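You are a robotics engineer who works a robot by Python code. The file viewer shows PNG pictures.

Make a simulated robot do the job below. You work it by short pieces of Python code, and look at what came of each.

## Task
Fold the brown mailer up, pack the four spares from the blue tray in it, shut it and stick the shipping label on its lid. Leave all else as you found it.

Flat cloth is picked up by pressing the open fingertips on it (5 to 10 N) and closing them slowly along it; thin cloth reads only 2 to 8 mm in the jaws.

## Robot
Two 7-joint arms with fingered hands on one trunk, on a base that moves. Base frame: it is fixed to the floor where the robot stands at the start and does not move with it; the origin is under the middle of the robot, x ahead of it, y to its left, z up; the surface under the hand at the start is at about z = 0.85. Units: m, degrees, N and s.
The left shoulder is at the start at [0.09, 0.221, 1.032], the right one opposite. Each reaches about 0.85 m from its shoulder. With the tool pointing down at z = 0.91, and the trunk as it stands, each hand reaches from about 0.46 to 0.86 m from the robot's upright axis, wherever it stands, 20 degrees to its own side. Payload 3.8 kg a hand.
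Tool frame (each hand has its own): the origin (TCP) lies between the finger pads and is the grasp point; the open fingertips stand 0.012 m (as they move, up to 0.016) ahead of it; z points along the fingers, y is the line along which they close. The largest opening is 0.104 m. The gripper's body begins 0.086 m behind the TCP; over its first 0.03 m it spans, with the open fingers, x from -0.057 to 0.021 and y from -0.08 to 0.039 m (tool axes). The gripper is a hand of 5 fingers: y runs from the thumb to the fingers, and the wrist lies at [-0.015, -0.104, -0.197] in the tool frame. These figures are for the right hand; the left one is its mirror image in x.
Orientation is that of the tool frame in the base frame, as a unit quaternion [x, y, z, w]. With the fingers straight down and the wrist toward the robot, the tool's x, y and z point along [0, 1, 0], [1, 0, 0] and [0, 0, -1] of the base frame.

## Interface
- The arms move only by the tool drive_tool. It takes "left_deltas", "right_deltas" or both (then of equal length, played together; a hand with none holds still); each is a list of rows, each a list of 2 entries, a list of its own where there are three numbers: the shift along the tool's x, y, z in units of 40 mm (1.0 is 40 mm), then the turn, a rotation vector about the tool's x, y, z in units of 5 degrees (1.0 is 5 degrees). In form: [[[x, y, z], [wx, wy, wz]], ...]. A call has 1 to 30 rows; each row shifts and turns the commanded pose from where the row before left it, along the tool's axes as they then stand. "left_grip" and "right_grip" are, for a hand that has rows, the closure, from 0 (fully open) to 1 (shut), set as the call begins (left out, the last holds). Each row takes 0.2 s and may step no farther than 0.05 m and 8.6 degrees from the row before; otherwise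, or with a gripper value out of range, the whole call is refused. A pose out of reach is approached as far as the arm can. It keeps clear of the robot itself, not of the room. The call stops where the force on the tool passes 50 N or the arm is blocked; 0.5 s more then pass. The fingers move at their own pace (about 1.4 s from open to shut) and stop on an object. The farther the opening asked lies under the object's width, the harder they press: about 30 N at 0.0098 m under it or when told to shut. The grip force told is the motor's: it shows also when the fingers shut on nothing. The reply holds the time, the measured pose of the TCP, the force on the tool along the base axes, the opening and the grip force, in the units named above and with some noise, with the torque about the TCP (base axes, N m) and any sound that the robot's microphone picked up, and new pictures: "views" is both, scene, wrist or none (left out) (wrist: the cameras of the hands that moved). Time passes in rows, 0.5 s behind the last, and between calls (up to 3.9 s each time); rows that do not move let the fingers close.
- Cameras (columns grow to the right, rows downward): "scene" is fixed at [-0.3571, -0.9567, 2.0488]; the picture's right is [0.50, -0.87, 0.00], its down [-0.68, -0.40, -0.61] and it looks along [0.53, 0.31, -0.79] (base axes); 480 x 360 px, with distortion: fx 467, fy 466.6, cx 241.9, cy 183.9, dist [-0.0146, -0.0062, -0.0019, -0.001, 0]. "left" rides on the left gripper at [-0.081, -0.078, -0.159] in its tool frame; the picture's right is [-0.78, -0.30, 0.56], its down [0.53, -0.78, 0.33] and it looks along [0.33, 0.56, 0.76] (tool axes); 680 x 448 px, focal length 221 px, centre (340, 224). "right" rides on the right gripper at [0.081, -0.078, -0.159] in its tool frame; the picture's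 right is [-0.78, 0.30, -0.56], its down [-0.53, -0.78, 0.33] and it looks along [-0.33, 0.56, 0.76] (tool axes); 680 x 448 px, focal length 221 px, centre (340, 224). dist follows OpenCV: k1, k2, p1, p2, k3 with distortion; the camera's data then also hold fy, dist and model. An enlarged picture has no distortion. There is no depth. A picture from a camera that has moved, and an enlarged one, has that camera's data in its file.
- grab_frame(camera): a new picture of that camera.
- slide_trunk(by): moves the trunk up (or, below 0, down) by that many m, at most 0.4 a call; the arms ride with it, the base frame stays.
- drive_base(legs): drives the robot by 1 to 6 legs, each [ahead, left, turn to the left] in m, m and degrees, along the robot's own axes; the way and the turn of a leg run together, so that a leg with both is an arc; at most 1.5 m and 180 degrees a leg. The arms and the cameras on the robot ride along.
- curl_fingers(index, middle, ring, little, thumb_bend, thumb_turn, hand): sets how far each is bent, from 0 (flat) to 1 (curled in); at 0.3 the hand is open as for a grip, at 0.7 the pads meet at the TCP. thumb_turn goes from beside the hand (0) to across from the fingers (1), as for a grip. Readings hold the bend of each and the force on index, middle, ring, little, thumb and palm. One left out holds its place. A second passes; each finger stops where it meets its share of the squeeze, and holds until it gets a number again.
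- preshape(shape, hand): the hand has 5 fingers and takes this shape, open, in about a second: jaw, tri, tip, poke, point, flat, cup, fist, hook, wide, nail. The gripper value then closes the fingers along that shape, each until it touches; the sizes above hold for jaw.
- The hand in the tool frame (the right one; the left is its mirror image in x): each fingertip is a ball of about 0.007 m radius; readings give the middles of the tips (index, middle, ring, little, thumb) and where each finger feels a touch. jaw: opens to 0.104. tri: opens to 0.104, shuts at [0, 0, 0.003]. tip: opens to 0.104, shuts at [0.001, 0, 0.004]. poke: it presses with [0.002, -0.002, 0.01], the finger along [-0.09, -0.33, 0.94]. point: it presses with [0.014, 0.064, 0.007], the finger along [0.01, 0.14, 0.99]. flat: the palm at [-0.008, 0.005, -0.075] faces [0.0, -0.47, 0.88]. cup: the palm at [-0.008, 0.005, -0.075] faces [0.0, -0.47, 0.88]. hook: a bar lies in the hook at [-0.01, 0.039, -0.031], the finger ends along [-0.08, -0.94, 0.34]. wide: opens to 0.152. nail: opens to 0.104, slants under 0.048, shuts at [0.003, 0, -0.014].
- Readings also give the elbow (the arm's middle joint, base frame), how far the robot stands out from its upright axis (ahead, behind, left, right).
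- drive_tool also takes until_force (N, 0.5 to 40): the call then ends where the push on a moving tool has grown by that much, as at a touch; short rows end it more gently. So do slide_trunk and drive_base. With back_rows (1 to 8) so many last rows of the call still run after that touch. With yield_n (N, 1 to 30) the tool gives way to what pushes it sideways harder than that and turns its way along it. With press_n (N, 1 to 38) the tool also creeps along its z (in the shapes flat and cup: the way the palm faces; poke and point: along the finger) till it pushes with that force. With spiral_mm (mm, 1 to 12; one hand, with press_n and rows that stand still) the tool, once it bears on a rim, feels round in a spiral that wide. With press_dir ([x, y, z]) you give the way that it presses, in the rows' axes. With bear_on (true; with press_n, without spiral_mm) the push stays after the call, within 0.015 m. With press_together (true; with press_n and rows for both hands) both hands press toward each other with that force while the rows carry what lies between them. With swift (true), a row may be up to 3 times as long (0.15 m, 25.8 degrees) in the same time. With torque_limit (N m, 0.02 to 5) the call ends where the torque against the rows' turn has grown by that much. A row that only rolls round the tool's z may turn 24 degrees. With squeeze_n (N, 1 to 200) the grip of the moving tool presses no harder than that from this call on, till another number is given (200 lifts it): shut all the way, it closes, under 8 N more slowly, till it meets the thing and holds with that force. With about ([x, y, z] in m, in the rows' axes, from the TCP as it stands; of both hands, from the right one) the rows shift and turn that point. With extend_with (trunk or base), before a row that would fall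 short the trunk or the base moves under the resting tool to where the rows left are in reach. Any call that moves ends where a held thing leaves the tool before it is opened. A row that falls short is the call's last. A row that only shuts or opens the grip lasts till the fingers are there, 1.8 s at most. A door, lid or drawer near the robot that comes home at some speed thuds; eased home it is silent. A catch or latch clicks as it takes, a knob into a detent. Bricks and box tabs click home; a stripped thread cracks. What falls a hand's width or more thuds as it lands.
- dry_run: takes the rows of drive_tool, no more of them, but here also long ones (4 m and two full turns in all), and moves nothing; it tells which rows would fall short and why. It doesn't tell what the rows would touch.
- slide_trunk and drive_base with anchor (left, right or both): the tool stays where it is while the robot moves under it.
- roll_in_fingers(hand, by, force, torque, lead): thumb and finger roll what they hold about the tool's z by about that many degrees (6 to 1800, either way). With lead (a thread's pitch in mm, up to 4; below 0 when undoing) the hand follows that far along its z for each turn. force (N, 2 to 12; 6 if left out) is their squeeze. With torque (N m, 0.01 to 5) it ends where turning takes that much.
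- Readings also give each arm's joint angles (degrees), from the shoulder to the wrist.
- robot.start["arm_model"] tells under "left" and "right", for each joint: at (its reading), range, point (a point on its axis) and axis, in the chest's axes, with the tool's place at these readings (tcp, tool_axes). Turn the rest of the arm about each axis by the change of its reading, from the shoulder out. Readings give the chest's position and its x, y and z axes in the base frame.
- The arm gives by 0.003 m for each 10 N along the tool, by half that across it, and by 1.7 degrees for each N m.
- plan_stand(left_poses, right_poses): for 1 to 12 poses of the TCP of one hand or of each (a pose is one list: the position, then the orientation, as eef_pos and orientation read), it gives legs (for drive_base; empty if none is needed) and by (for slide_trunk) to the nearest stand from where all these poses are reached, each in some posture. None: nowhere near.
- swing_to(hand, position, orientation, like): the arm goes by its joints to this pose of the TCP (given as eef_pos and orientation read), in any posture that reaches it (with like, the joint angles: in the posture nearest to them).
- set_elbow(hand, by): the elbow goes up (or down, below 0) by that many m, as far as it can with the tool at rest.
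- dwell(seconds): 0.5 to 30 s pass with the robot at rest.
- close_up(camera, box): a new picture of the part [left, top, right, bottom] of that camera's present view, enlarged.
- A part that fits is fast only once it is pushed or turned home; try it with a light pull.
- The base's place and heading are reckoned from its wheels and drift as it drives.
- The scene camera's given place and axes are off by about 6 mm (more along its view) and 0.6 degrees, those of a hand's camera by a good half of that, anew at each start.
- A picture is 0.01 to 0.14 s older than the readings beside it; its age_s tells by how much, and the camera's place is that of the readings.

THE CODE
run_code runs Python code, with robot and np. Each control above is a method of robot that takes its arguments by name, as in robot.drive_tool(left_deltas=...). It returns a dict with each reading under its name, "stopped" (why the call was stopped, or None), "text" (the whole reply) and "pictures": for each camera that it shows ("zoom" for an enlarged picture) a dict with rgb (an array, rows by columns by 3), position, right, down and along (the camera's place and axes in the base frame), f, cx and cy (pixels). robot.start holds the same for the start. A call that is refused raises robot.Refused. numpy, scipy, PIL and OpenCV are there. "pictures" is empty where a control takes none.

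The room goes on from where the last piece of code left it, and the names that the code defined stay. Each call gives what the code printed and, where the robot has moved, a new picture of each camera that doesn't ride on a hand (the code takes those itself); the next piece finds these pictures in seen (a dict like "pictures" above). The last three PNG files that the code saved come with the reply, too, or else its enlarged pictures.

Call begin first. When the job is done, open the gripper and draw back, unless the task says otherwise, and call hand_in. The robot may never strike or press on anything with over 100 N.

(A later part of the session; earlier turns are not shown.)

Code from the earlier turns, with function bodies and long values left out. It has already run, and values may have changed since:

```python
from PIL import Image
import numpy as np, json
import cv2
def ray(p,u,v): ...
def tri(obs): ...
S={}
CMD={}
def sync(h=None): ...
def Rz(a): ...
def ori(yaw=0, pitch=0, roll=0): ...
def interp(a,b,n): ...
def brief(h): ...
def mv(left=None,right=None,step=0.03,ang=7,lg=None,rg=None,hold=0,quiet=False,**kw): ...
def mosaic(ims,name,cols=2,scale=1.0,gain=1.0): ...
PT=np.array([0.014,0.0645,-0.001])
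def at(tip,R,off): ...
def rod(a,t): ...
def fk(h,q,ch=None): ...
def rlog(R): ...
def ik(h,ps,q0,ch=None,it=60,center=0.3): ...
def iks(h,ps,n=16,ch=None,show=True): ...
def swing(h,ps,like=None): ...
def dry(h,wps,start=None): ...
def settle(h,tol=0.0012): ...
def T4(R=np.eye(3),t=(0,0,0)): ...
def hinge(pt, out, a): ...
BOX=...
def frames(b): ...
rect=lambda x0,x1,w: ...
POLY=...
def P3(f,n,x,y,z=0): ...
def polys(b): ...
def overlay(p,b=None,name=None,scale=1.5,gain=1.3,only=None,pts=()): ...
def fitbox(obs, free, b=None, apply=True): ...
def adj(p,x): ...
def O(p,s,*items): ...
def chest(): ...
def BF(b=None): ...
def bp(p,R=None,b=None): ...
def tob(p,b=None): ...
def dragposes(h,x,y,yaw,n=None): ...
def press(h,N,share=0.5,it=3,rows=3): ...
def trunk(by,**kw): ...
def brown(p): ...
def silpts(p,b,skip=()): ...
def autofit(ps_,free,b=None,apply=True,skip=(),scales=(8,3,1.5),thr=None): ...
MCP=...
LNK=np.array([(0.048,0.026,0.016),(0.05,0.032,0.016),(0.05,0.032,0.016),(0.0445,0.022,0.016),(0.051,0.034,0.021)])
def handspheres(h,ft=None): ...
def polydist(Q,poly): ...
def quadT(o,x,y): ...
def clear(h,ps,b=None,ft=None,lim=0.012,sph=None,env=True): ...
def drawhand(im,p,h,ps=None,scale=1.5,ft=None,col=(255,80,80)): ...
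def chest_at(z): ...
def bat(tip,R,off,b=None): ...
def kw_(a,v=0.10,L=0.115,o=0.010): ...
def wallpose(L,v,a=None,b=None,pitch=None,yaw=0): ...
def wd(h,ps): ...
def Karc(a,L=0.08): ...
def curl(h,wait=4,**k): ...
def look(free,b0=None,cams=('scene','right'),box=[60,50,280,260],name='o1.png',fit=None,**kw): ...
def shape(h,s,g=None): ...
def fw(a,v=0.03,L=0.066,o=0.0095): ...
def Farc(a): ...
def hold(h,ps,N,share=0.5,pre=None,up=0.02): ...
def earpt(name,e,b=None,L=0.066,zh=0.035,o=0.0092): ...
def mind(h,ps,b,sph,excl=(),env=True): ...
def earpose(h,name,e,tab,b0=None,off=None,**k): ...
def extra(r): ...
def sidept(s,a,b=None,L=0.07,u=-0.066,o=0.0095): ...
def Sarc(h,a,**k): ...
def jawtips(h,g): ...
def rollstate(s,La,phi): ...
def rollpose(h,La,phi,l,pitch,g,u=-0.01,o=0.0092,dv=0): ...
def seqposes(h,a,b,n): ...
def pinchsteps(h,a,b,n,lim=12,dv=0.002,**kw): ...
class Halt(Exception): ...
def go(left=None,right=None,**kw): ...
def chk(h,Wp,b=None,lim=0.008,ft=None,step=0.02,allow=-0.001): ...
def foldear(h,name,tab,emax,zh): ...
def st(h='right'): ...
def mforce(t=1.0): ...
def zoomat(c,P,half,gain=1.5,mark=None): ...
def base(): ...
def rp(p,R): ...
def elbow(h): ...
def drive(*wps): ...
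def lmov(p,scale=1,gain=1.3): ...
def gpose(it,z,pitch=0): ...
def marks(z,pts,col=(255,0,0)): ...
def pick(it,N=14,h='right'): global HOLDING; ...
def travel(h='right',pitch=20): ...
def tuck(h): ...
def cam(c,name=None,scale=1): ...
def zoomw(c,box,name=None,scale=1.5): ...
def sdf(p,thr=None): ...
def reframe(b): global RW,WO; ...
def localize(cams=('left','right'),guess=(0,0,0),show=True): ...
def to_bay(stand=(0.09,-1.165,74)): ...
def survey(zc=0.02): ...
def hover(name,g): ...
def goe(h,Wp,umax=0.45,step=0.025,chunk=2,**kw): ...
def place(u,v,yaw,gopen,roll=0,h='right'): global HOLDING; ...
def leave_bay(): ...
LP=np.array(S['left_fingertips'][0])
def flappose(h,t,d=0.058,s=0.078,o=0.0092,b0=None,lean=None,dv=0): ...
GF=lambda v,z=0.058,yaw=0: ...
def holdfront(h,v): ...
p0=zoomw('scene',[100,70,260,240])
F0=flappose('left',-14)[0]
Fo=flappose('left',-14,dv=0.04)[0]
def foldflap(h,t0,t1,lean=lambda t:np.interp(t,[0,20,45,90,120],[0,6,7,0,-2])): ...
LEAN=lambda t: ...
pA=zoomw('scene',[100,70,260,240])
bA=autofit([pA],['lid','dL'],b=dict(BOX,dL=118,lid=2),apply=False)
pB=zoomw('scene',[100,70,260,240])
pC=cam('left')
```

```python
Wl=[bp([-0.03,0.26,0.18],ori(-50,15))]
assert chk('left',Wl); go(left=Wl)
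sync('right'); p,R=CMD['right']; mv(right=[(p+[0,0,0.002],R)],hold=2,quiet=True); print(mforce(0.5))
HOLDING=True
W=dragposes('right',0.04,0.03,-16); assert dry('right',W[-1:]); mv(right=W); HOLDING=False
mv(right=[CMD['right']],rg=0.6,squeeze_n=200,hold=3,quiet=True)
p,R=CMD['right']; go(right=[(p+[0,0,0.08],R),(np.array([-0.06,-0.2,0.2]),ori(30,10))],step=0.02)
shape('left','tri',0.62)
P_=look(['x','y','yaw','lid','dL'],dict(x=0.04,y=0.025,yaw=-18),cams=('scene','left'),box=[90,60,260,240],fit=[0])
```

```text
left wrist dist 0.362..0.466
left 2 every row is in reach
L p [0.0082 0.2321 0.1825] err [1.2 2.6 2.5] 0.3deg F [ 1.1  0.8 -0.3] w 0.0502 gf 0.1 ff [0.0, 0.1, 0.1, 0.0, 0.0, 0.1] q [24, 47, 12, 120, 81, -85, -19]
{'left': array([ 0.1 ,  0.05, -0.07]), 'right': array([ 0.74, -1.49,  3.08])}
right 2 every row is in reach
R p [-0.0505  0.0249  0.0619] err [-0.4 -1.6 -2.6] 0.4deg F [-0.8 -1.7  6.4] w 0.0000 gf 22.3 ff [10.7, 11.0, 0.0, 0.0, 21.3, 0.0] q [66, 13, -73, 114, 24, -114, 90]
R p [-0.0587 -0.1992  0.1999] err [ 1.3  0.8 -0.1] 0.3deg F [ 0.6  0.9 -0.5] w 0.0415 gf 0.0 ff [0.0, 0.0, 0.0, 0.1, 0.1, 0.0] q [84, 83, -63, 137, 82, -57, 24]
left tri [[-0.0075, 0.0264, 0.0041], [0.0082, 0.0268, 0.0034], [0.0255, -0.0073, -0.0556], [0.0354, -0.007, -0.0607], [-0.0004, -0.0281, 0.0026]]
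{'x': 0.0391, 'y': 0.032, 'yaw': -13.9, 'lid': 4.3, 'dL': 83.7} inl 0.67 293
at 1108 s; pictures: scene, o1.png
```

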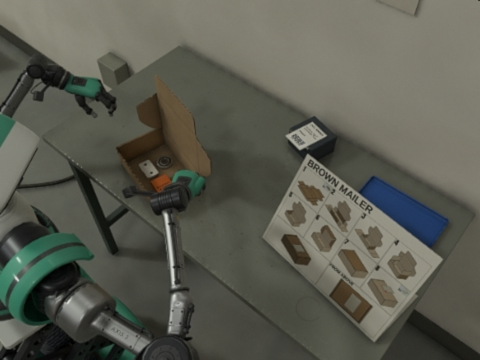

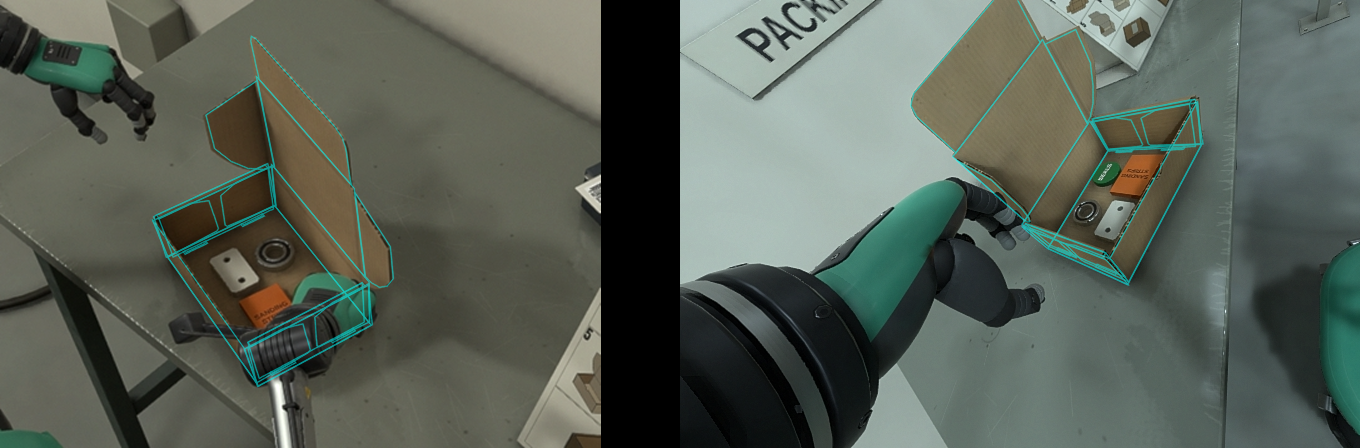

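```python
shape('right','point'); curl('right',index=0.1); RP=np.array(S['right_fingertips'][0])
holdfront('left',0.03)
p0=zoomw('scene',[90,60,260,240]); autofit([p0],['x','y','yaw','lid'])
LEAN=lambda t:np.interp(t,[0,20,45,60,75,90,120],[4,11,14,13,10,7,4])
for t in (-14,0,20,45,90,120):
    ps_,c=flappose('right',t,lean=LEAN(t)); print(t,clear('right',ps_,c,lim=0.06),round(wd('right',ps_),3))
F0=flappose('right',-14)[0]; Fo=flappose('right',-14,dv=0.035)[0]
Wr=[bp([0.0,-0.29,0.15],ori(65,25)),Fo,F0]
ok=chk('right',Wr,lim=0.03,allow=-0.004); dry('right',Wr+[flappose('right',t,lean=LEAN(t))[0] for t in range(0,121,20)])
```

```text
right point [[0.0144, 0.063, -0.0005], [-0.0094, -0.007, -0.0569], [-0.0248, -0.0101, -0.0612], [-0.0374, -0.0097, -0.0677], [0.0176, 0.0298, -0.0269]]
right [0.09, 1.0, 1.0, 1.0, 0.97, 0.87] [[0.0096, 0.086, -0.0134], [-0.0094, -0.007, -0.0569], [-0.0248, -0.0101, -0.0612], [-0.0374, -0.0097, -0.0677], [0.0176, 0.0298, -0.0269]]
left wrist dist 0.290..0.342
left 4 every row is in reach
L p [-0.0349  0.0832  0.0605] err [ 1.1 -1.5 -0.8] 0.5deg F [-0.4  0.7  7.6] w 0.0001 gf 21.7 ff [10.2, 11.4, 0.0, 0.0, 22.0, 0.0] q [38, 43, -40, 134, 30, -93, 47]
L p [-0.0349  0.0832  0.0605] err [0. 0. 0.] 0.0deg F [-0.4  0.7  7.6] w 0.0001 gf 21.7 ff [10.2, 11.4, 0.0, 0.0, 22.0, 0.0] q [38, 43, -40, 134, 30, -93, 47]
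{'x': 0.038, 'y': 0.0322, 'yaw': -13.7, 'lid': 4.5} inl 0.50 296
-14 dR:index2 -6(thumbTip 32), lid:indexTip 50 0.52
0 dR:index2 -2(thumbTip 32), lid:indexTip 50 0.507
20 dR:indexTip 0(thumbTip 35), lid:indexTip 50 0.467
45 dR:indexTip 0(thumbTip 40), lid:indexTip 50 0.427
90 dR:indexTip 0(thumbTip 51), lid:indexTip 50 0.37
120 dR:indexTip 0(thumbTip 56), lid:indexTip 46, R:thumb2 48, R1:thumb2 48, R2:thumb2 52, FR:thumb2 58 0.35
right wrist dist 0.296..0.525
   6 / 13 dR:indexTip 28
   7 / 13 dR:indexTip 18
   8 / 13 dR:indexTip 12
   9 / 13 dR:indexTip 13
   10 / 13 dR:indexTip 20
   11 / 13 dR:index2 14
   12 / 13 dR:index1 10(thumbTip 29)
right 5 every row is in reach
right 12 every row is in reach
at 1124 s; pictures: scene, 1151_zoom.png
```

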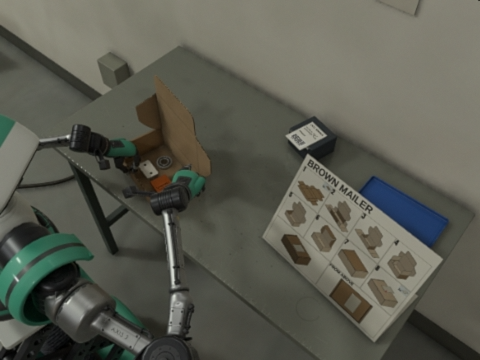

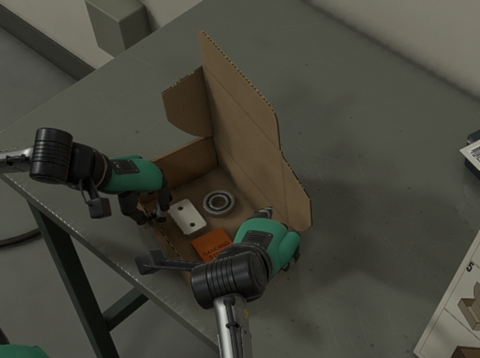

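```python
assert ok
go(right=Wr,step=0.018)
for t0,t1 in ((-14,20),(20,45),(45,65),(65,90),(90,119)): foldflap('right',t0,t1,LEAN)
pA=zoomw('scene',[90,60,260,240]); pA2=cam('left'); bA=autofit([pA],['x','y','yaw','lid','dR'],b=dict(BOX,dR=120,lid=5),apply=False)
mv(right=[flappose('right',t,lean=5)[0] for t in range(110,59,-10)],step=0.008,ang=3,quiet=True)
pB=zoomw('scene',[90,60,260,240]); pC=cam('left'); autofit([pB,pC],['lid','dR'],b=dict(BOX,dR=82,lid=5))
mosaic([overlay(pA,bA,scale=1.25),overlay(pB,scale=1.25),overlay(pC,scale=1)],'o1.png',cols=3,scale=0.8)
```

```text
R p [ 0.0913 -0.2184  0.1008] err [ 1.8  1.3 -0.7] 0.3deg F [ 0.6  0.  -0.3] w 0.0427 gf 0.1 ff [0.0, 0.0, 0.0, 0.0, 0.1, 0.0] q [67, 57, -64, 78, 145, -55, -81]
20 {'left': array([-0.45,  0.65,  6.68]), 'right': array([ 1.19, -0.39, -0.11])} [1.4, 0.1, 0.0, 0.0, 0.1, 0.1]
45 {'left': array([0.59, 1.05, 6.51]), 'right': array([ 1.08, -2.12,  0.71])} [2.0, 0.0, 0.1, 0.1, 0.0, 0.0]
65 {'left': array([-0.65,  1.17,  7.07]), 'right': array([ 1.01, -3.69,  0.53])} [3.4, 0.0, 0.1, 0.0, 0.1, 0.0]
90 {'left': array([0.35, 1.24, 6.03]), 'right': array([ 0.29, -2.52, -0.42])} [2.3, 0.1, 0.0, 0.1, 0.1, 0.0]
119 {'left': array([1.02, 1.83, 7.65]), 'right': array([-1.03, -1.49,  0.16])} [1.6, 0.0, 0.0, 0.0, 0.1, 0.0]
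{'x': 0.0367, 'y': 0.0365, 'yaw': -12.1, 'lid': 4.7, 'dR': 120.0} inl 0.56 305
{'lid': 5.5, 'dR': 86.4} inl 0.46 518
at 1141 s; pictures: scene, o1.png
```

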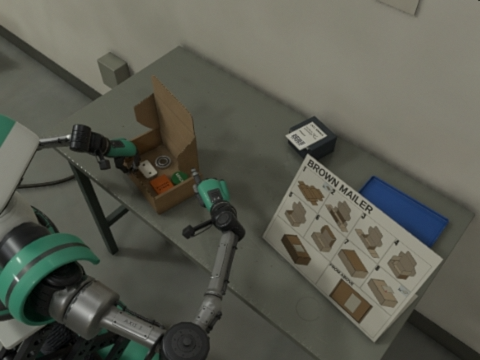

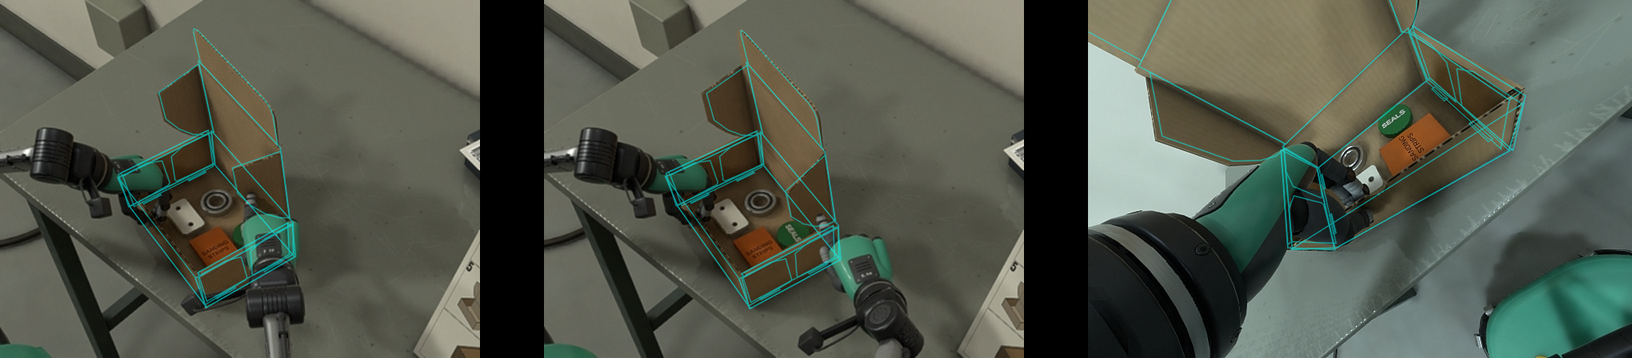

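```python
print({k:POLY[k].round(4).tolist() for k in ['lid','tuck','dL','dR','F','FL','KL','L','L1','L2']})
P=look(['x','y','yaw','lid'],cams=('scene','right','left'),box=[90,60,260,240],fit=[0])
brief('left');brief('right')
```

```text
{'lid': [[0.0, -0.115], [0.162, -0.115], [0.162, 0.115], [0.0, 0.115]], 'tuck': [[0.0, -0.108], [0.06, -0.108], [0.071, -0.103], [0.076, -0.09], [0.076, 0.09], [0.071, 0.103], [0.06, 0.108], [0.0, 0.108]], 'dL': [[0.0, -0.003], [0.015, -0.005], [0.035, -0.017], [0.055, -0.04], [0.072, -0.072], [0.072, -0.13], [0.0, -0.155]], 'dR': [[0.0, 0.003], [0.015, 0.005], [0.035, 0.017], [0.055, 0.04], [0.072, 0.072], [0.072, 0.13], [0.0, 0.155]], 'F': [[0.0, -0.124], [0.081, -0.124], [0.081, 0.124], [0.0, 0.124]], 'FL': [[0.0, 0.003], [0.075, 0.003], [0.078, 0.007], [0.078, 0.064], [0.053, 0.076], [0.0, 0.079]], 'KL': [[0.0, -0.003], [0.075, -0.003], [0.078, -0.007], [0.078, -0.064], [0.053, -0.076], [0.0, -0.079]], 'L': [[0.0, -0.084], [0.082, -0.084], [0.082, 0.084], [0.0, 0.084]], 'L1': [[0.0, -0.08], [0.0075, -0.08], [0.0075, 0.08], [0.0, 0.08]], 'L2': [[0.0, -0.08], [0.079, -0.077], [0.079, -0.06], [0.082, -0.058], [0.082, -0.03], [0.079, -0.028], [0.079, 0.028], [0.082, 0.03], [0.082, 0.058], [0.079, 0.06], [0.079, 0.077], [0.0, 0.08]]}
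{'x': 0.0366, 'y': 0.0352, 'yaw': -12.0, 'lid': 4.8} inl 0.71 310
L p [-0.0365  0.0844  0.0601] err [-1.7  1.2 -0.4] 0.0deg F [0.5 2.1 6. ] w 0.0001 gf 21.4 ff [8.9, 11.1, 0.0, 0.1, 19.9, 0.0] q [38, 43, -40, 134, 30, -92, 47]
R p [ 0.0188 -0.1832  0.1084] err [ 2.   0.3 -4.1] 0.3deg F [ 0.1 -0.4 -0.1] w 0.0387 gf 0.1 ff [0.0, 0.1, 0.0, 0.0, 0.0, 0.1] q [66, 73, -68, 108, 138, -34, -66]
at 1141 s; pictures: o1.png
```

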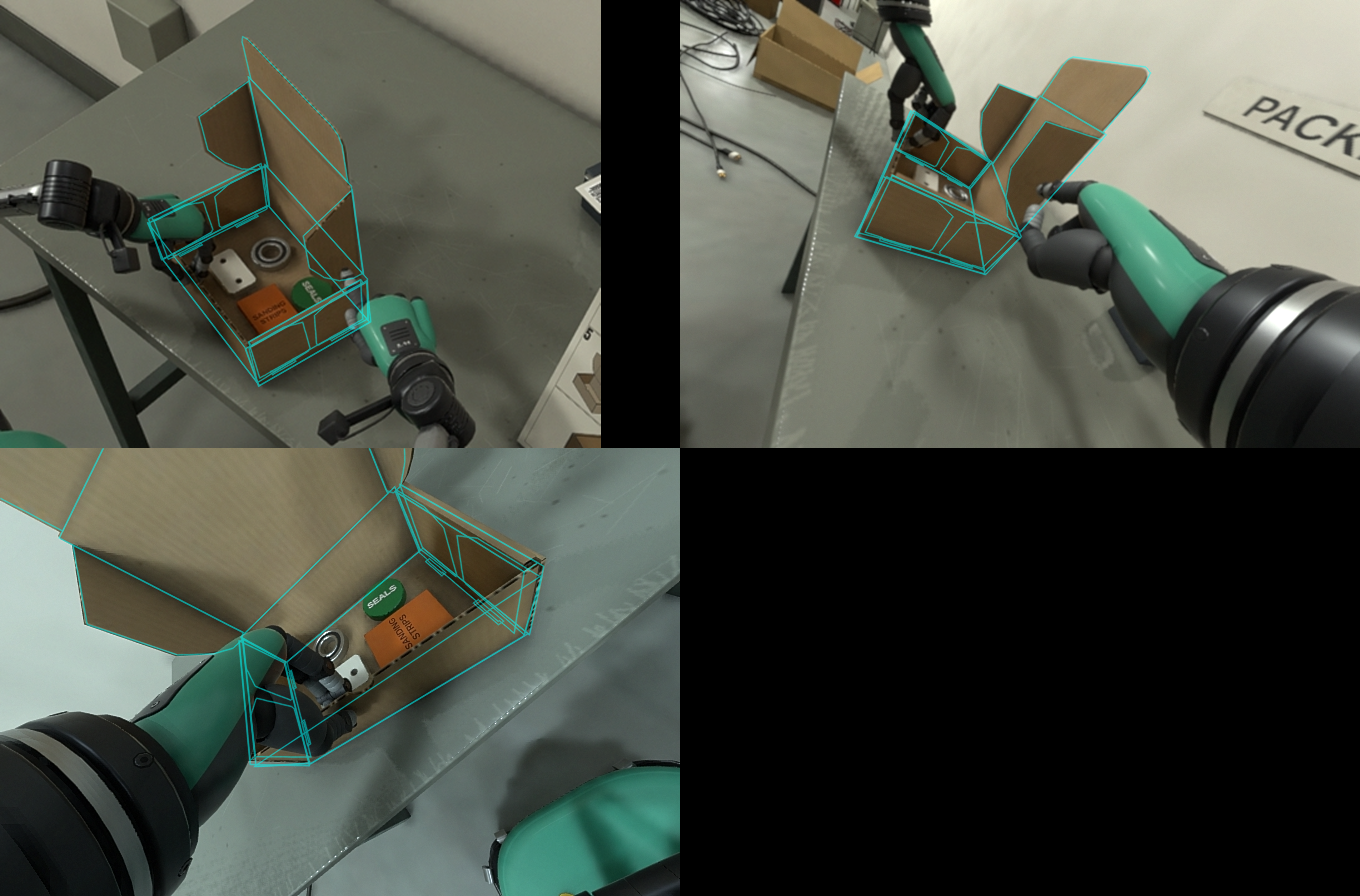

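```python
print(MCP,LNK,LP,RP,PT,S['right_bend'],S['right_fingertips'])
sync()
mv(left=[CMD['left']],lg=0.6,squeeze_n=200,hold=3)
p,R=CMD['left']; 
W_=[(p+[0,0,0.09],R)]
chk('left',W_,lim=0.004)
go(left=W_,step=0.015)
p,R=CMD['right']; W_=[(p+Rz(BOX['yaw'])@[-0.02,-0.04,0.03],R),(p+Rz(BOX['yaw'])@[-0.02,-0.06,0.2],R)]
if chk('right',W_): go(right=W_)
print(chest(),base())
```

```text
[[ 0.012  0.029 -0.081]
 [-0.009  0.031 -0.084]
 [-0.029  0.026 -0.088]
 [-0.047  0.014 -0.088]
 [ 0.    -0.022 -0.095]] [[0.048  0.026  0.016 ]
 [0.05   0.032  0.016 ]
 [0.05   0.032  0.016 ]
 [0.0445 0.022  0.016 ]
 [0.051  0.034  0.021 ]] [-0.0105  0.0864 -0.0127] [ 0.0096  0.086  -0.0134] [ 0.014   0.0645 -0.001 ] [0.14, 1.0, 1.0, 1.0, 0.97, 0.87] [[0.0063, 0.0789, -0.0078], [-0.0094, -0.007, -0.0569], [-0.0248, -0.0101, -0.0612], [-0.0374, -0.0097, -0.0677], [0.0176, 0.0298, -0.0269]]
L p [-0.0369  0.0835  0.0576] err [-0.3 -0.9 -2.5] 0.4deg F [-1.2  0.1 -0.6] w 0.0427 gf 0.1 ff [0.0, 0.1, 0.0, 0.0, 0.0, 0.0] q [38, 43, -41, 134, 30, -92, 47]
left wrist dist 0.294..0.296
left 2 every row is in reach
L p [-0.0357  0.0847  0.149 ] err [ 0.9  0.3 -1.1] 0.2deg F [-1.3  1.2 -0.6] w 0.0427 gf 0.0 ff [0.1, 0.0, 0.1, 0.1, 0.0, 0.1] q [52, 40, -37, 135, 43, -104, 49]
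right wrist dist 0.396..0.416
right 4 every row is in reach
R p [-0.0132 -0.2377  0.3079] err [-0.  -0.  -0.5] 0.5deg F [ 0.5 -0.9  0.1] w 0.0387 gf 0.0 ff [0.0, 0.0, 0.0, 0.0, 0.0, 0.1] q [79, 80, -51, 107, 137, -57, -44]
(array([-0.4662,  0.002 ,  0.3126]), array([[ 0.9897,  0.0626,  0.1287],
       [-0.0621,  0.998 , -0.0081],
       [-0.129 ,  0.    ,  0.9916]])) [-0.4728  0.0033 -3.7291]
at 1148 s; pictures: scene
```

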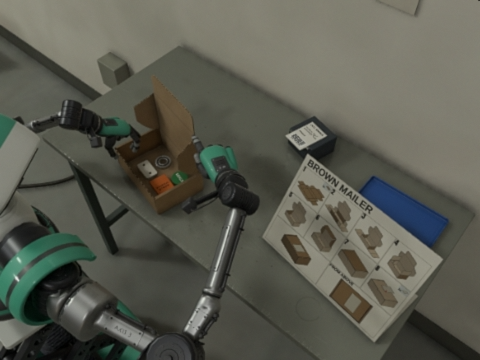

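```python
z=zoomw('scene',[260,145,450,350]); Image.fromarray(cv2.resize(np.clip(z['rgb']*1.3,0,255).astype(np.uint8),None,fx=2,fy=2,interpolation=cv2.INTER_CUBIC)).save('card.png')
shape('left','point'); curl('left',index=0.0)
shape('right','point')
def Spose(ds,lid,v=0.0,yaw=-8,pitch=68,o=0.0088,roll=0):
    f=frames(dict(BOX,lid=lid)); P=P3(f,'lid',0.162-ds,v,o); R=Rz(BOX['yaw'])@ori(yaw,pitch,roll)
    return at(P,R,np.array(S['left_fingertips'][0]))
def Ppose(t,lid,d=0.064,v=0.0,o=0.0088,yaw=35,pitch=None):
    f=frames(dict(BOX,lid=lid,tuck=t)); P=P3(f,'tuck',d,v,-o)
    pt=np.interp(t,[0,60,105],[-8,5,15]) if pitch is None else pitch
    R=Rz(BOX['yaw'])@ori(yaw,pt)
    return at(P,R,np.array(S['right_fingertips'][0]))
for t in (0,20,45,70,90,104):
    b=dict(BOX,lid=10,tuck=t); ds=np.interp(t,[50,104],[0.014,0.026])
    print(t,'S %.3f'%wd('left',Spose(ds,10)),clear('left',Spose(ds,10),b),'| P %.3f'%wd('right',Ppose(t,10)),clear('right',Ppose(t,10),b))
iks('left',Spose(0.014,10)); iks('right',Ppose(0,10)); iks('right',Ppose(100,10));
```

```text
left point [[-0.0134, 0.0621, 0.0008], [0.009, -0.0067, -0.0571], [0.025, -0.0102, -0.063], [0.0373, -0.01, -0.067], [-0.0182, 0.0308, -0.0268]]
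left [0.0, 1.0, 1.0, 1.0, 0.99, 0.87] [[-0.0123, 0.0953, -0.0248], [0.009, -0.0067, -0.0571], [0.025, -0.0102, -0.063], [0.0373, -0.01, -0.067], [-0.0182, 0.0308, -0.0268]]
right point [[0.0139, 0.0626, 0.0001], [-0.0094, -0.007, -0.0569], [-0.0248, -0.0101, -0.0612], [-0.0374, -0.0097, -0.0677], [0.0176, 0.0298, -0.0269]]
0 S 0.371 lid:indexTip -0, tuck:indexTip 8 | P 0.510 tuck:indexTip -0
20 S 0.371 lid:indexTip -0, tuck:indexTip 8 | P 0.473 tuck:indexTip -0
45 S 0.371 lid:indexTip -0, tuck:indexTip 8 | P 0.425 tuck:indexTip -0
70 S 0.374 lid:indexTip -0, F:flange 11, tuck:indexTip 11 | P 0.382 tuck:indexTip -0
90 S 0.377 lid:indexTip -0, F:flange 7, tuck:index2 12 | P 0.355 tuck:indexTip -0
104 S 0.379 lid:indexTip -0, F:flange 4, tuck:index1 8 | P 0.341 tuck:indexTip -0
  l [  4  10 -18 118 -35  -8  42] marg 26 elbow [-0.4   0.26  0.02] wrist [-0.11  0.13  0.11]
  l [ 16  33 -36 118 -65 -28  91] marg 26 elbow [-0.34  0.36  0.06] wrist [-0.11  0.13  0.11]
  l [  73   52 -100  118  -55  -63  119] marg 26 elbow [-0.22  0.42  0.22] wrist [-0.11  0.13  0.11]
  l [  1   2 -14 118  18  -7 -17] marg 25 elbow [-0.41  0.22  0.01] wrist [-0.11  0.13  0.11]
  r [123  22 -87  81  95 -82  36] marg 33 elbow [-0.19 -0.32  0.43] wrist [-0.01 -0.06  0.53]
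  r [ 125   22  -89   81  -83   80 -145] marg 27 elbow [-0.2  -0.32  0.44] wrist [-0.01 -0.06  0.53]
  r [ 119   38  -96  124 -119   63 -109] marg 20 elbow [-0.22 -0.39  0.39] wrist [-0.14 -0.07  0.39]
  r [103  38 -81 124  56 -73  64] marg 20 elbow [-0.21 -0.39  0.34] wrist [-0.14 -0.07  0.39]
  r [ 78  30 -57 124  45 -88  51] marg 20 elbow [-0.19 -0.36  0.23] wrist [-0.14 -0.07  0.39]
  r [-45 145  69 124  65 -53  77] marg 2 elbow [-0.24 -0.38  0.45] wrist [-0.14 -0.07  0.39]
  r [ -45  145   69  124 -115   53 -103] marg 2 elbow [-0.24 -0.38  0.45] wrist [-0.14 -0.07  0.39]
at 1158 s; pictures: scene, card.png
```

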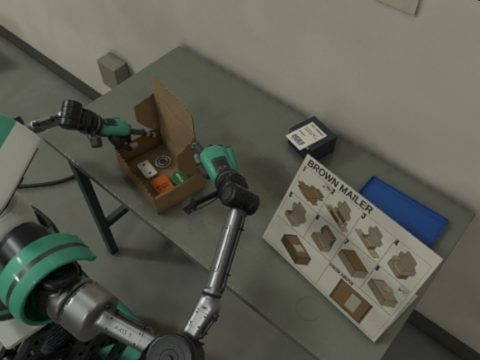

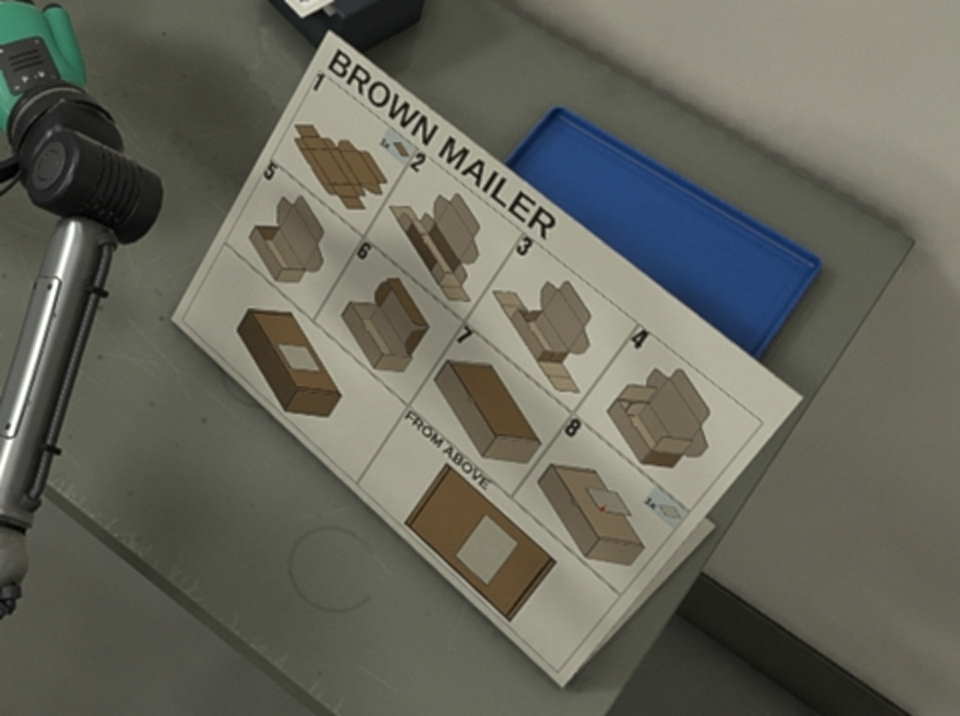

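```python
SP=lambda ds,lid,**k: Spose(ds,lid,**dict(dict(pitch=56,yaw=-6),**k))
for t in (0,70,90,104):
    b=dict(BOX,lid=10,tuck=t); ds=np.interp(t,[50,104],[0.014,0.026])
    print(t,'S %.3f'%wd('left',SP(ds,10)),clear('left',SP(ds,10),b))
p,R=CMD['left']
WL=[(p+[0,0,0.04],R),SP(0.014,10,o=0.04)]
okl=chk('left',WL)
P0=Ppose(0,5,o=0.022)
WR=[(P0[0]+Rz(BOX['yaw'])@[-0.02,-0.12,0.05],P0[1]),(P0[0]+[0,0,0.04],P0[1]),P0]
okr=chk('right',WR)
if okl and okr:
    go(left=WL); go(right=WR[:2])
    P=look(['x','y','yaw','lid'],cams=('scene','right','left'),box=[90,40,260,220],fit=[0])
```

```text
0 S 0.328 lid:indexTip -0, tuck:indexTip 8
70 S 0.330 lid:indexTip -0, tuck:indexTip 11
90 S 0.332 lid:indexTip -0, tuck:index2 9
104 S 0.334 tuck:index1 -1, lid:indexTip -0
left wrist dist 0.258..0.305
left 5 every row is in reach
right wrist dist 0.412..0.554
right 7 every row is in reach
L p [0.04   0.0513 0.132 ] err [ 0.5  0.7 -1. ] 0.2deg F [ 0.  -0.2 -0.2] w 0.0505 gf 0.1 ff [0.1, 0.1, 0.0, 0.0, 0.1, 0.1] q [26, 50, -49, 133, -39, -49, 79]
R p [ 0.088  -0.025   0.3587] err [ 1.8 -1.7  0. ] 0.4deg F [-0.3  0.3 -0.8] w 0.0000 gf 0.1 ff [0.1, 0.1, 0.0, 0.0, 0.1, 0.1] q [119, 15, -75, 66, 88, -90, 26]
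{'x': 0.0367, 'y': 0.034, 'yaw': -11.9, 'lid': 5.2} inl 0.49 308
at 1165 s; pictures: scene, o1.png
```

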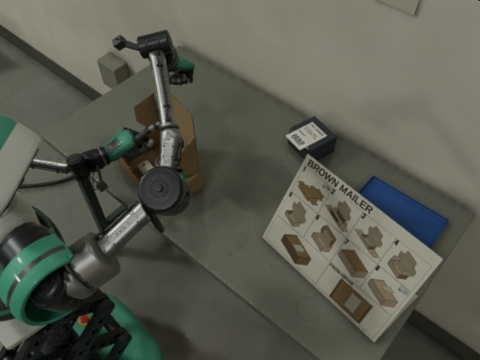

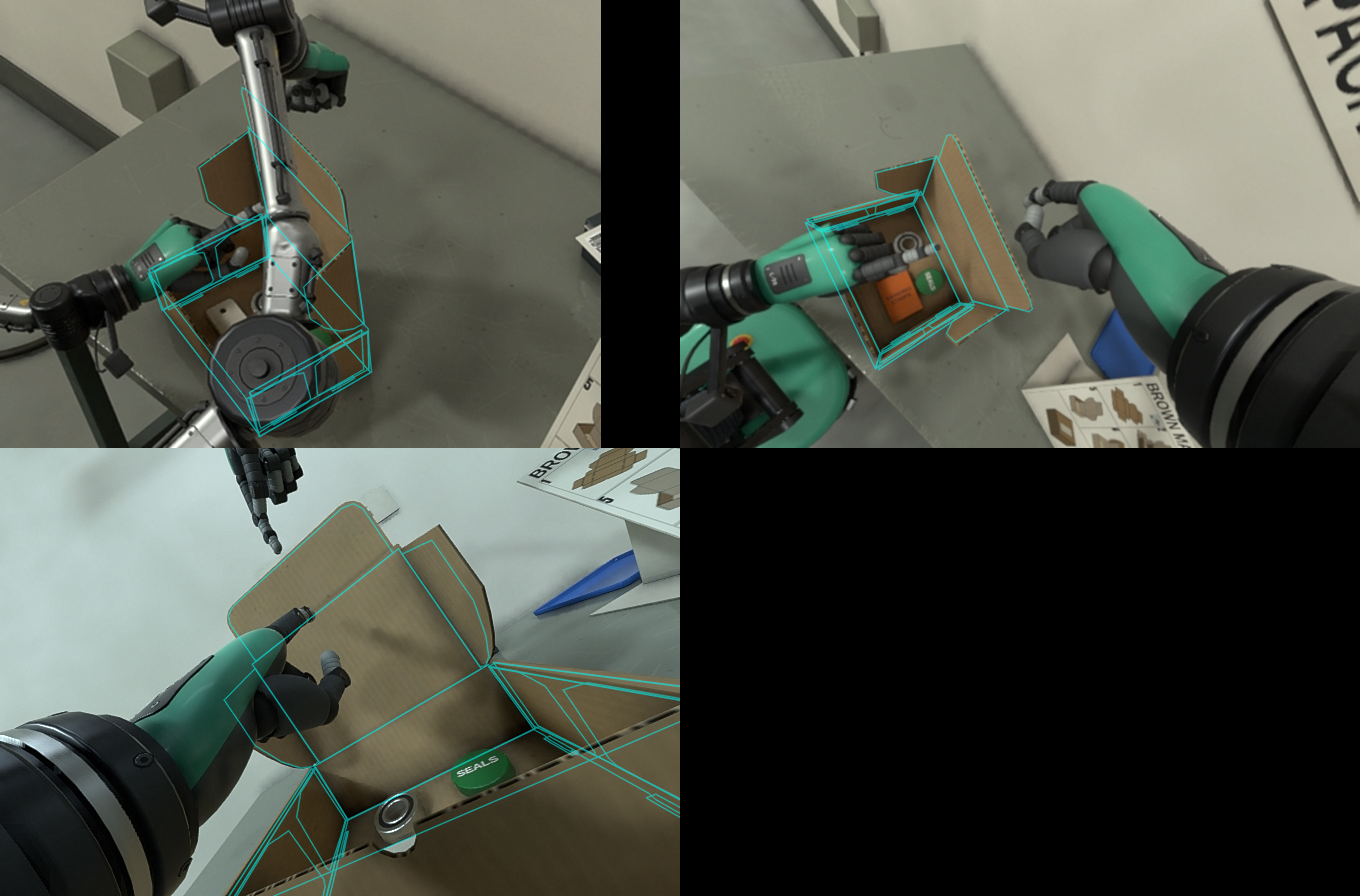

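```python
Pl=cam('left'); Pr=cam('right')
b1=autofit([Pl],['x','y','yaw','lid','dL','dR','tuck'],b=dict(BOX,dR=76),apply=False)
b2=autofit([Pr],['x','y','yaw','lid','dL','dR','tuck'],b=dict(BOX,dR=76),apply=False)
zr=zoomat('right',bp([0.03,0,0.15]),0.2)
mosaic([overlay(Pl,b1,scale=1),overlay(zr,b2,scale=448/zr['rgb'].shape[0])],'o1.png',cols=2)
```

```text
{'x': 0.0474, 'y': 0.029, 'yaw': -11.4, 'lid': 11.9, 'dL': 79.8, 'dR': 80.7, 'tuck': -9.4} inl 0.62 195
{'x': 0.0441, 'y': 0.035, 'yaw': -12.2, 'lid': 8.9, 'dL': 85.4, 'dR': 82.0, 'tuck': -6.9} inl 0.82 175
at 1165 s; pictures: o1.png
```

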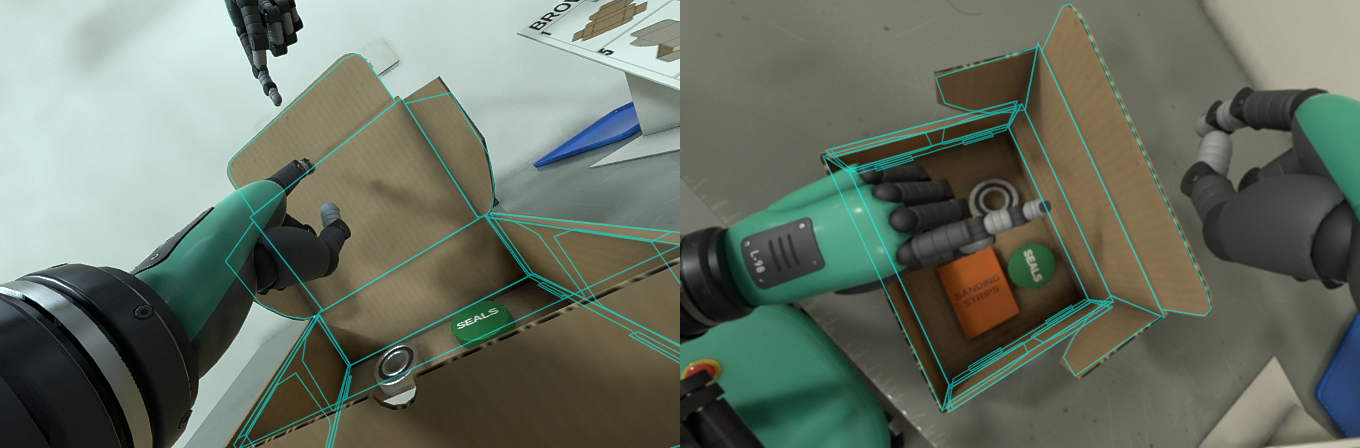

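```python
zl=zoomw('left',[340,40,540,240]); zr2=zoomat('right',P3(frames(BOX),'dR',0.03,0.1),0.08); zr3=zoomat('right',P3(frames(BOX),'dL',0.03,-0.1),0.08)
print(zl['rgb'].shape,zr2['rgb'].shape)
mosaic([overlay(zl,b1,scale=1),overlay(zr2,b2,scale=1),overlay(zr3,b2,scale=1)],'o1.png',cols=3)
```

```text
(448, 680, 3) (448, 680, 3)
at 1165 s; pictures: none, as the robot has not moved
```

```python
mosaic([overlay(zl,b1,scale=1),overlay(zr2,b2,scale=1),overlay(zr3,b2,scale=1)],'o2.png',cols=2)
```

```text
at 1165 s; pictures: o2.png
```

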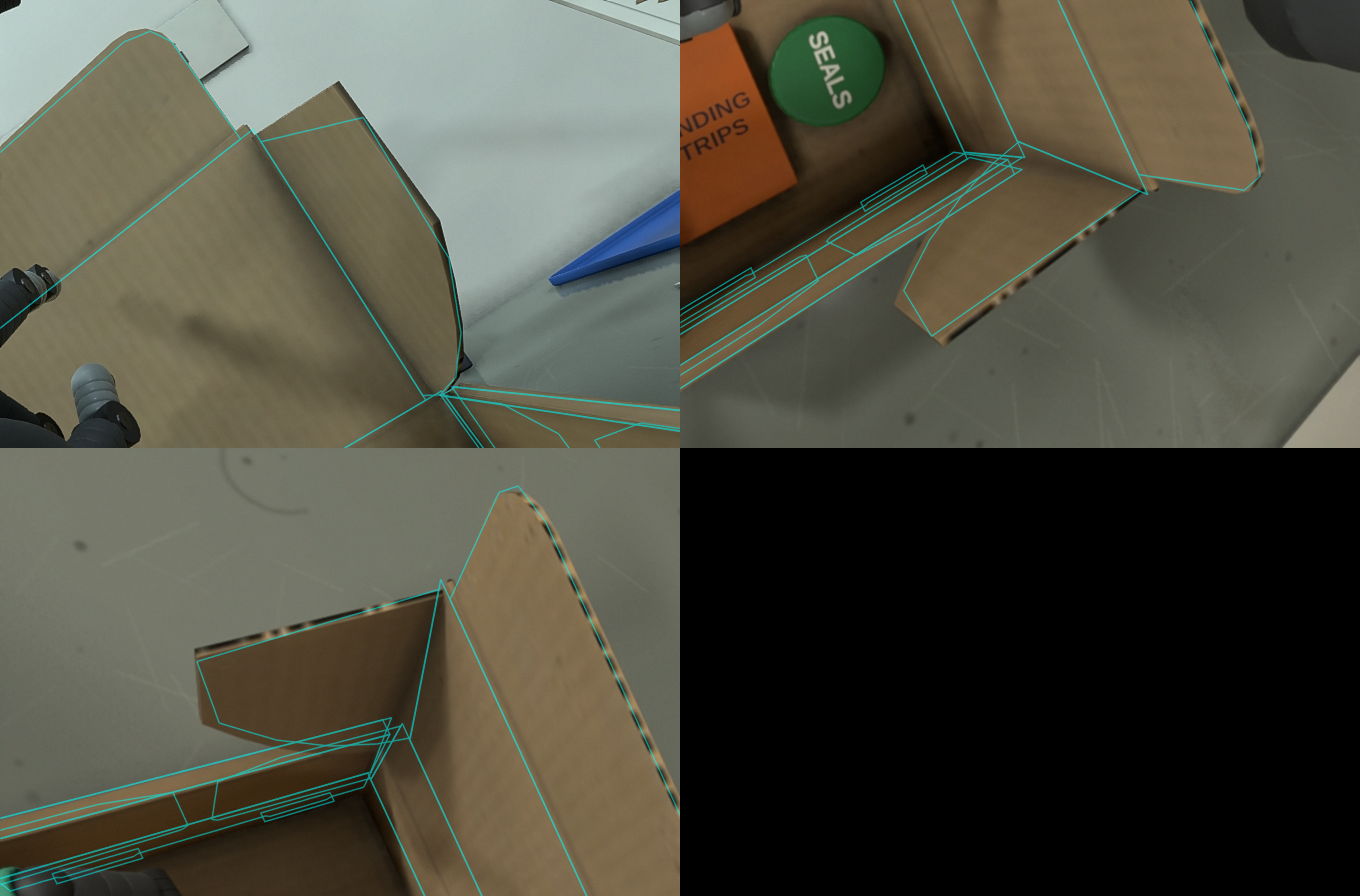

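```python
np.set_printoptions(precision=4,suppress=True)
f=frames(b2)
for nm,a,b_ in (('flap outer top',(337,83),(264,342)),('flap root top',(256,133),(460,193)),('flap outer low',(438,220),(217,302)),('lid corner',(245,125),(475,187))):
    X,r=tri([(zl,*a),(zr2,*b_)]); print(nm,X,r,'lid frame',np.linalg.inv(f['lid'])[:3]@np.r_[X,1])
# intersect the rays with the flap plane for several angles
for t in (76,80,84,88):
    o=[]
    for z_,bb,pts in ((zl,b1,[(337,83),(438,220)]),(zr2,b2,[(264,342),(217,302)])):
        T=np.linalg.inv(frames(dict(bb,dR=t))['dR'])
        for u,v in pts:
            c=T[:3]@np.r_[z_['position'],1]; d=T[:3,:3]@ray(z_,u,v); o.append((c-d*c[2]/d[2])[:2].round(4).tolist())
    print(t,o)
```

```text
flap outer top [ 0.0211 -0.0915  0.2153] [0.0028 0.0028] lid frame [ 0.1392 -0.1285  0.0703]
flap root top [ 0.0887 -0.0947  0.2405] [0.0025 0.0025] lid frame [ 0.158  -0.1173  0.0014]
flap outer low [ 0.0207 -0.0913  0.1567] [0.0035 0.0035] lid frame [ 0.0809 -0.1284  0.0762]
lid corner [ 0.0914 -0.094   0.2478] [0.0025 0.0025] lid frame [ 0.165  -0.116  -0.0018]
76 [[0.062, 0.146], [0.0692, 0.0849], [0.0705, 0.1215], [0.0766, 0.0518]]
80 [[0.0685, 0.1449], [0.0761, 0.0861], [0.07, 0.1353], [0.0759, 0.07]]
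84 [[0.0769, 0.1436], [0.085, 0.0876], [0.0699, 0.149], [0.0755, 0.0879]]
88 [[0.0881, 0.142], [0.0968, 0.0895], [0.0701, 0.1628], [0.0754, 0.1056]]
at 1165 s; pictures: none, as the robot has not moved
```

```python
POLY['dL']=np.array([[0,-0.003],[0.015,-0.005],[0.035,-0.017],[0.055,-0.042],[0.074,-0.08],[0.072,-0.14],[0,-0.158]]); POLY['dR']=POLY['dL']*[1,-1]
Ps=zoomw('scene',[90,40,260,220])
b3=autofit([Pl,Pr,zr],['x','y','yaw','lid','dL','dR','tuck'],b=dict(b2,dR=80,tuck=-2,lid=6),apply=False)
b4=autofit([Pl,Pr,zr],['x','y','yaw','lid','dL','dR','K'],b=dict(b2,dR=80,tuck=0,lid=6),apply=False)
for b in (BOX,b3,b4): f=frames(b); print(P3(f,'lid',0.162,-0.115),P3(f,'tuck',0.076,0))
mosaic([overlay(Pl,b3,scale=1),overlay(zr,b3,scale=1),overlay(Ps,b3,scale=448/Ps['rgb'].shape[0])],'o1.png',cols=2)
```

```text
{'x': 0.0432, 'y': 0.0343, 'yaw': -12.1, 'lid': 8.5, 'dL': 87.1, 'dR': 84.1, 'tuck': -6.5} inl 0.61 557
{'x': 0.0433, 'y': 0.0342, 'yaw': -12.1, 'lid': -0.3, 'dL': 87.9, 'dR': 84.3, 'K': 91.7} inl 0.61 553
[ 0.0939 -0.0956  0.2453] [0.114  0.0177 0.3212]
[ 0.0906 -0.0935  0.2447] [0.1165 0.0185 0.3207]
[ 0.0937 -0.0942  0.2454] [0.1159 0.0187 0.3214]
at 1165 s; pictures: o1.png
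```

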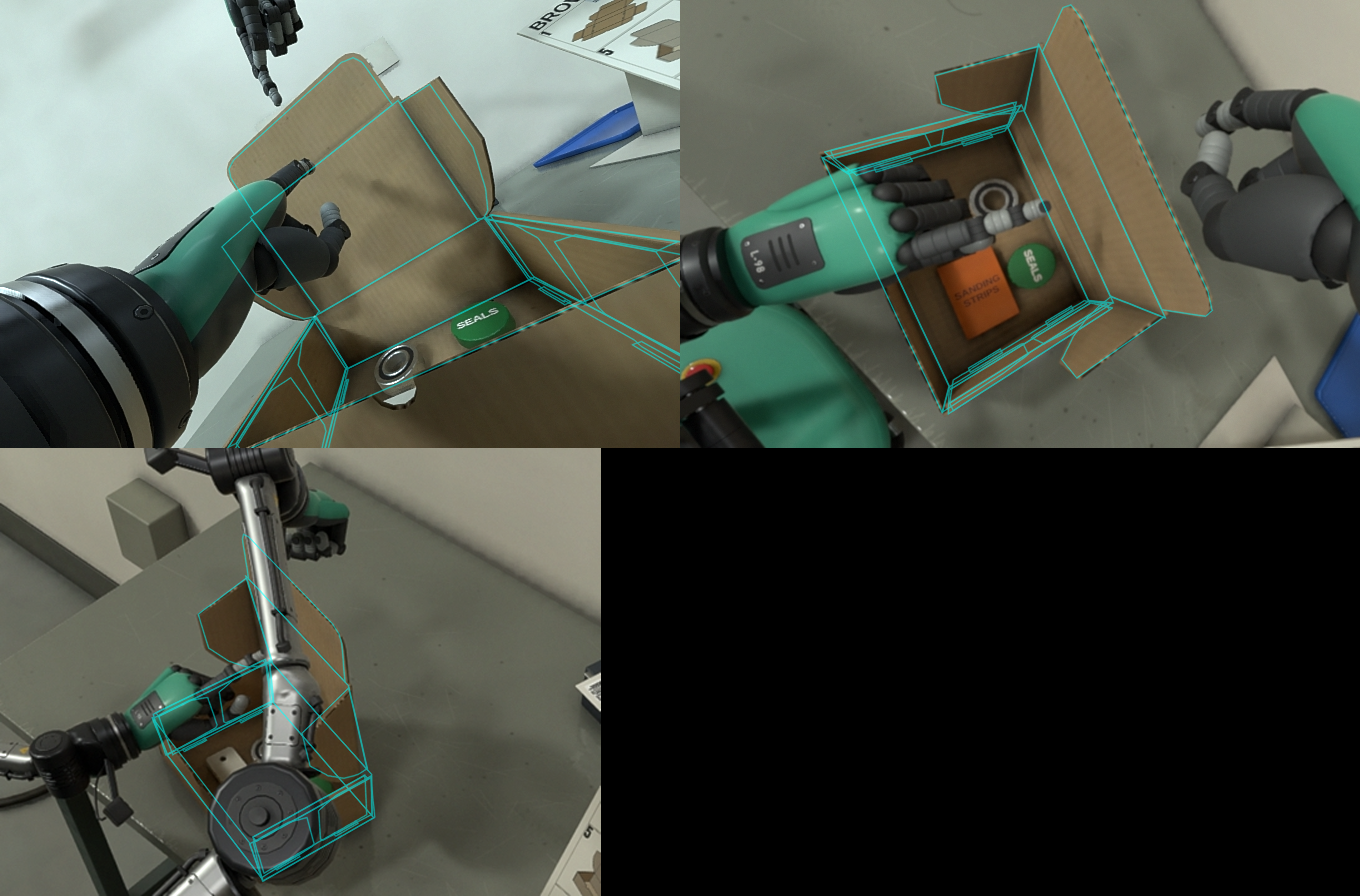

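```python
BOX.update(dL=84,dR=81,tuck=0)
go(left=[SP(0.013,10)],right=[Ppose(0,5,o=0.016)],step=0.012)
F0=mforce(1.0); print(F0)
def tstep(t,lid=10,ds=None,**k):
    ds=np.interp(t,[50,104],[0.013,0.034]) if ds is None else ds
    r=mv(left=[SP(ds,lid)],right=[Ppose(t,lid,**k)],step=0.005,ang=3,quiet=True); F=mforce(0.5)
    M=Rz(BOX['yaw'])
    print(t,'L',((F['left']-F0['left'])@M).round(1),'R',((F['right']-F0['right'])@M).round(1),S['left_finger forces'][0],S['right_finger forces'][0],np.round(S['left_fingertips'][0],4),np.round(S['right_fingertips'][0],4))
    if r['stopped'] or max(np.linalg.norm(F[h]-F0[h]) for h in F)>10: raise Halt('force')
FT={h:np.array(S[h+'_fingertips'][0]) for h in ('left','right')}
def Spose(ds,lid,v=0.0,yaw=-8,pitch=68,o=0.0088,roll=0):
    f=frames(dict(BOX,lid=lid)); P=P3(f,'lid',0.162-ds,v,o); R=Rz(BOX['yaw'])@ori(yaw,pitch,roll)
    return at(P,R,FT['left'])
def Ppose(t,lid,d=0.064,v=0.0,o=0.0088,yaw=35,pitch=None):
    f=frames(dict(BOX,lid=lid,tuck=t)); P=P3(f,'tuck',d,v,-o)
    pt=np.interp(t,[0,60,105],[-8,5,15]) if pitch is None else pitch
    R=Rz(BOX['yaw'])@ori(yaw,pt)
    return at(P,R,FT['right'])
for t in (0,6,12,20,30): tstep(t)
P=look([],b0=dict(lid=10,tuck=27),cams=('scene','right','left'),box=[90,40,260,220])
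```

```text
L p [0.0702 0.0425 0.1373] err [ 1.5 -0.1  0. ] 0.2deg F [ 0.9  0.6 -0.4] w 0.0505 gf 0.1 ff [0.1, 0.0, 0.0, 0.0, 0.1, 0.0] q [30, 46, -49, 128, -35, -47, 77]
R p [ 0.08   -0.0226  0.3187] err [-0.5  0.5  0.2] 0.3deg F [ 0.2 -0.7  1. ] w 0.0000 gf 0.1 ff [0.0, 0.1, 0.0, 0.0, 0.0, 0.0] q [114, 19, -77, 75, 86, -87, 31]
{'left': array([-0.03, -0.27, -0.14]), 'right': array([-0.11, -0.12,  0.17])}
0 L [-0.8  0.5 -0.1] R [ 0.6  0.  -0.2] 0.3 0.5 [-0.0119  0.0956 -0.0251] [0.0143 0.0628 0.0005]
6 L [-1.3  0.2 -0.2] R [ 1.6 -0.1  0.1] 1.1 1.1 [-0.0126  0.1002 -0.0288] [ 0.0144  0.0617 -0.0008]
12 L [-3.2  0.3  0.6] R [ 2.6  0.6 -0.2] 4.2 2.9 [-0.0108  0.0928 -0.0208] [0.0131 0.0633 0.    ]
20 L [-5.2  0.4  1.4] R [ 3.8  0.2 -0.4] 3.5 2.8 [-0.0103  0.0934 -0.021 ] [0.014  0.0624 0.0005]
30 L [-2.8  1.  -1.9] R [ 3.  -0.6  1. ] 3.6 2.7 [-0.0143  0.097  -0.0247] [0.0136 0.0618 0.0003]
at 1177 s; pictures: scene, o1.png
```

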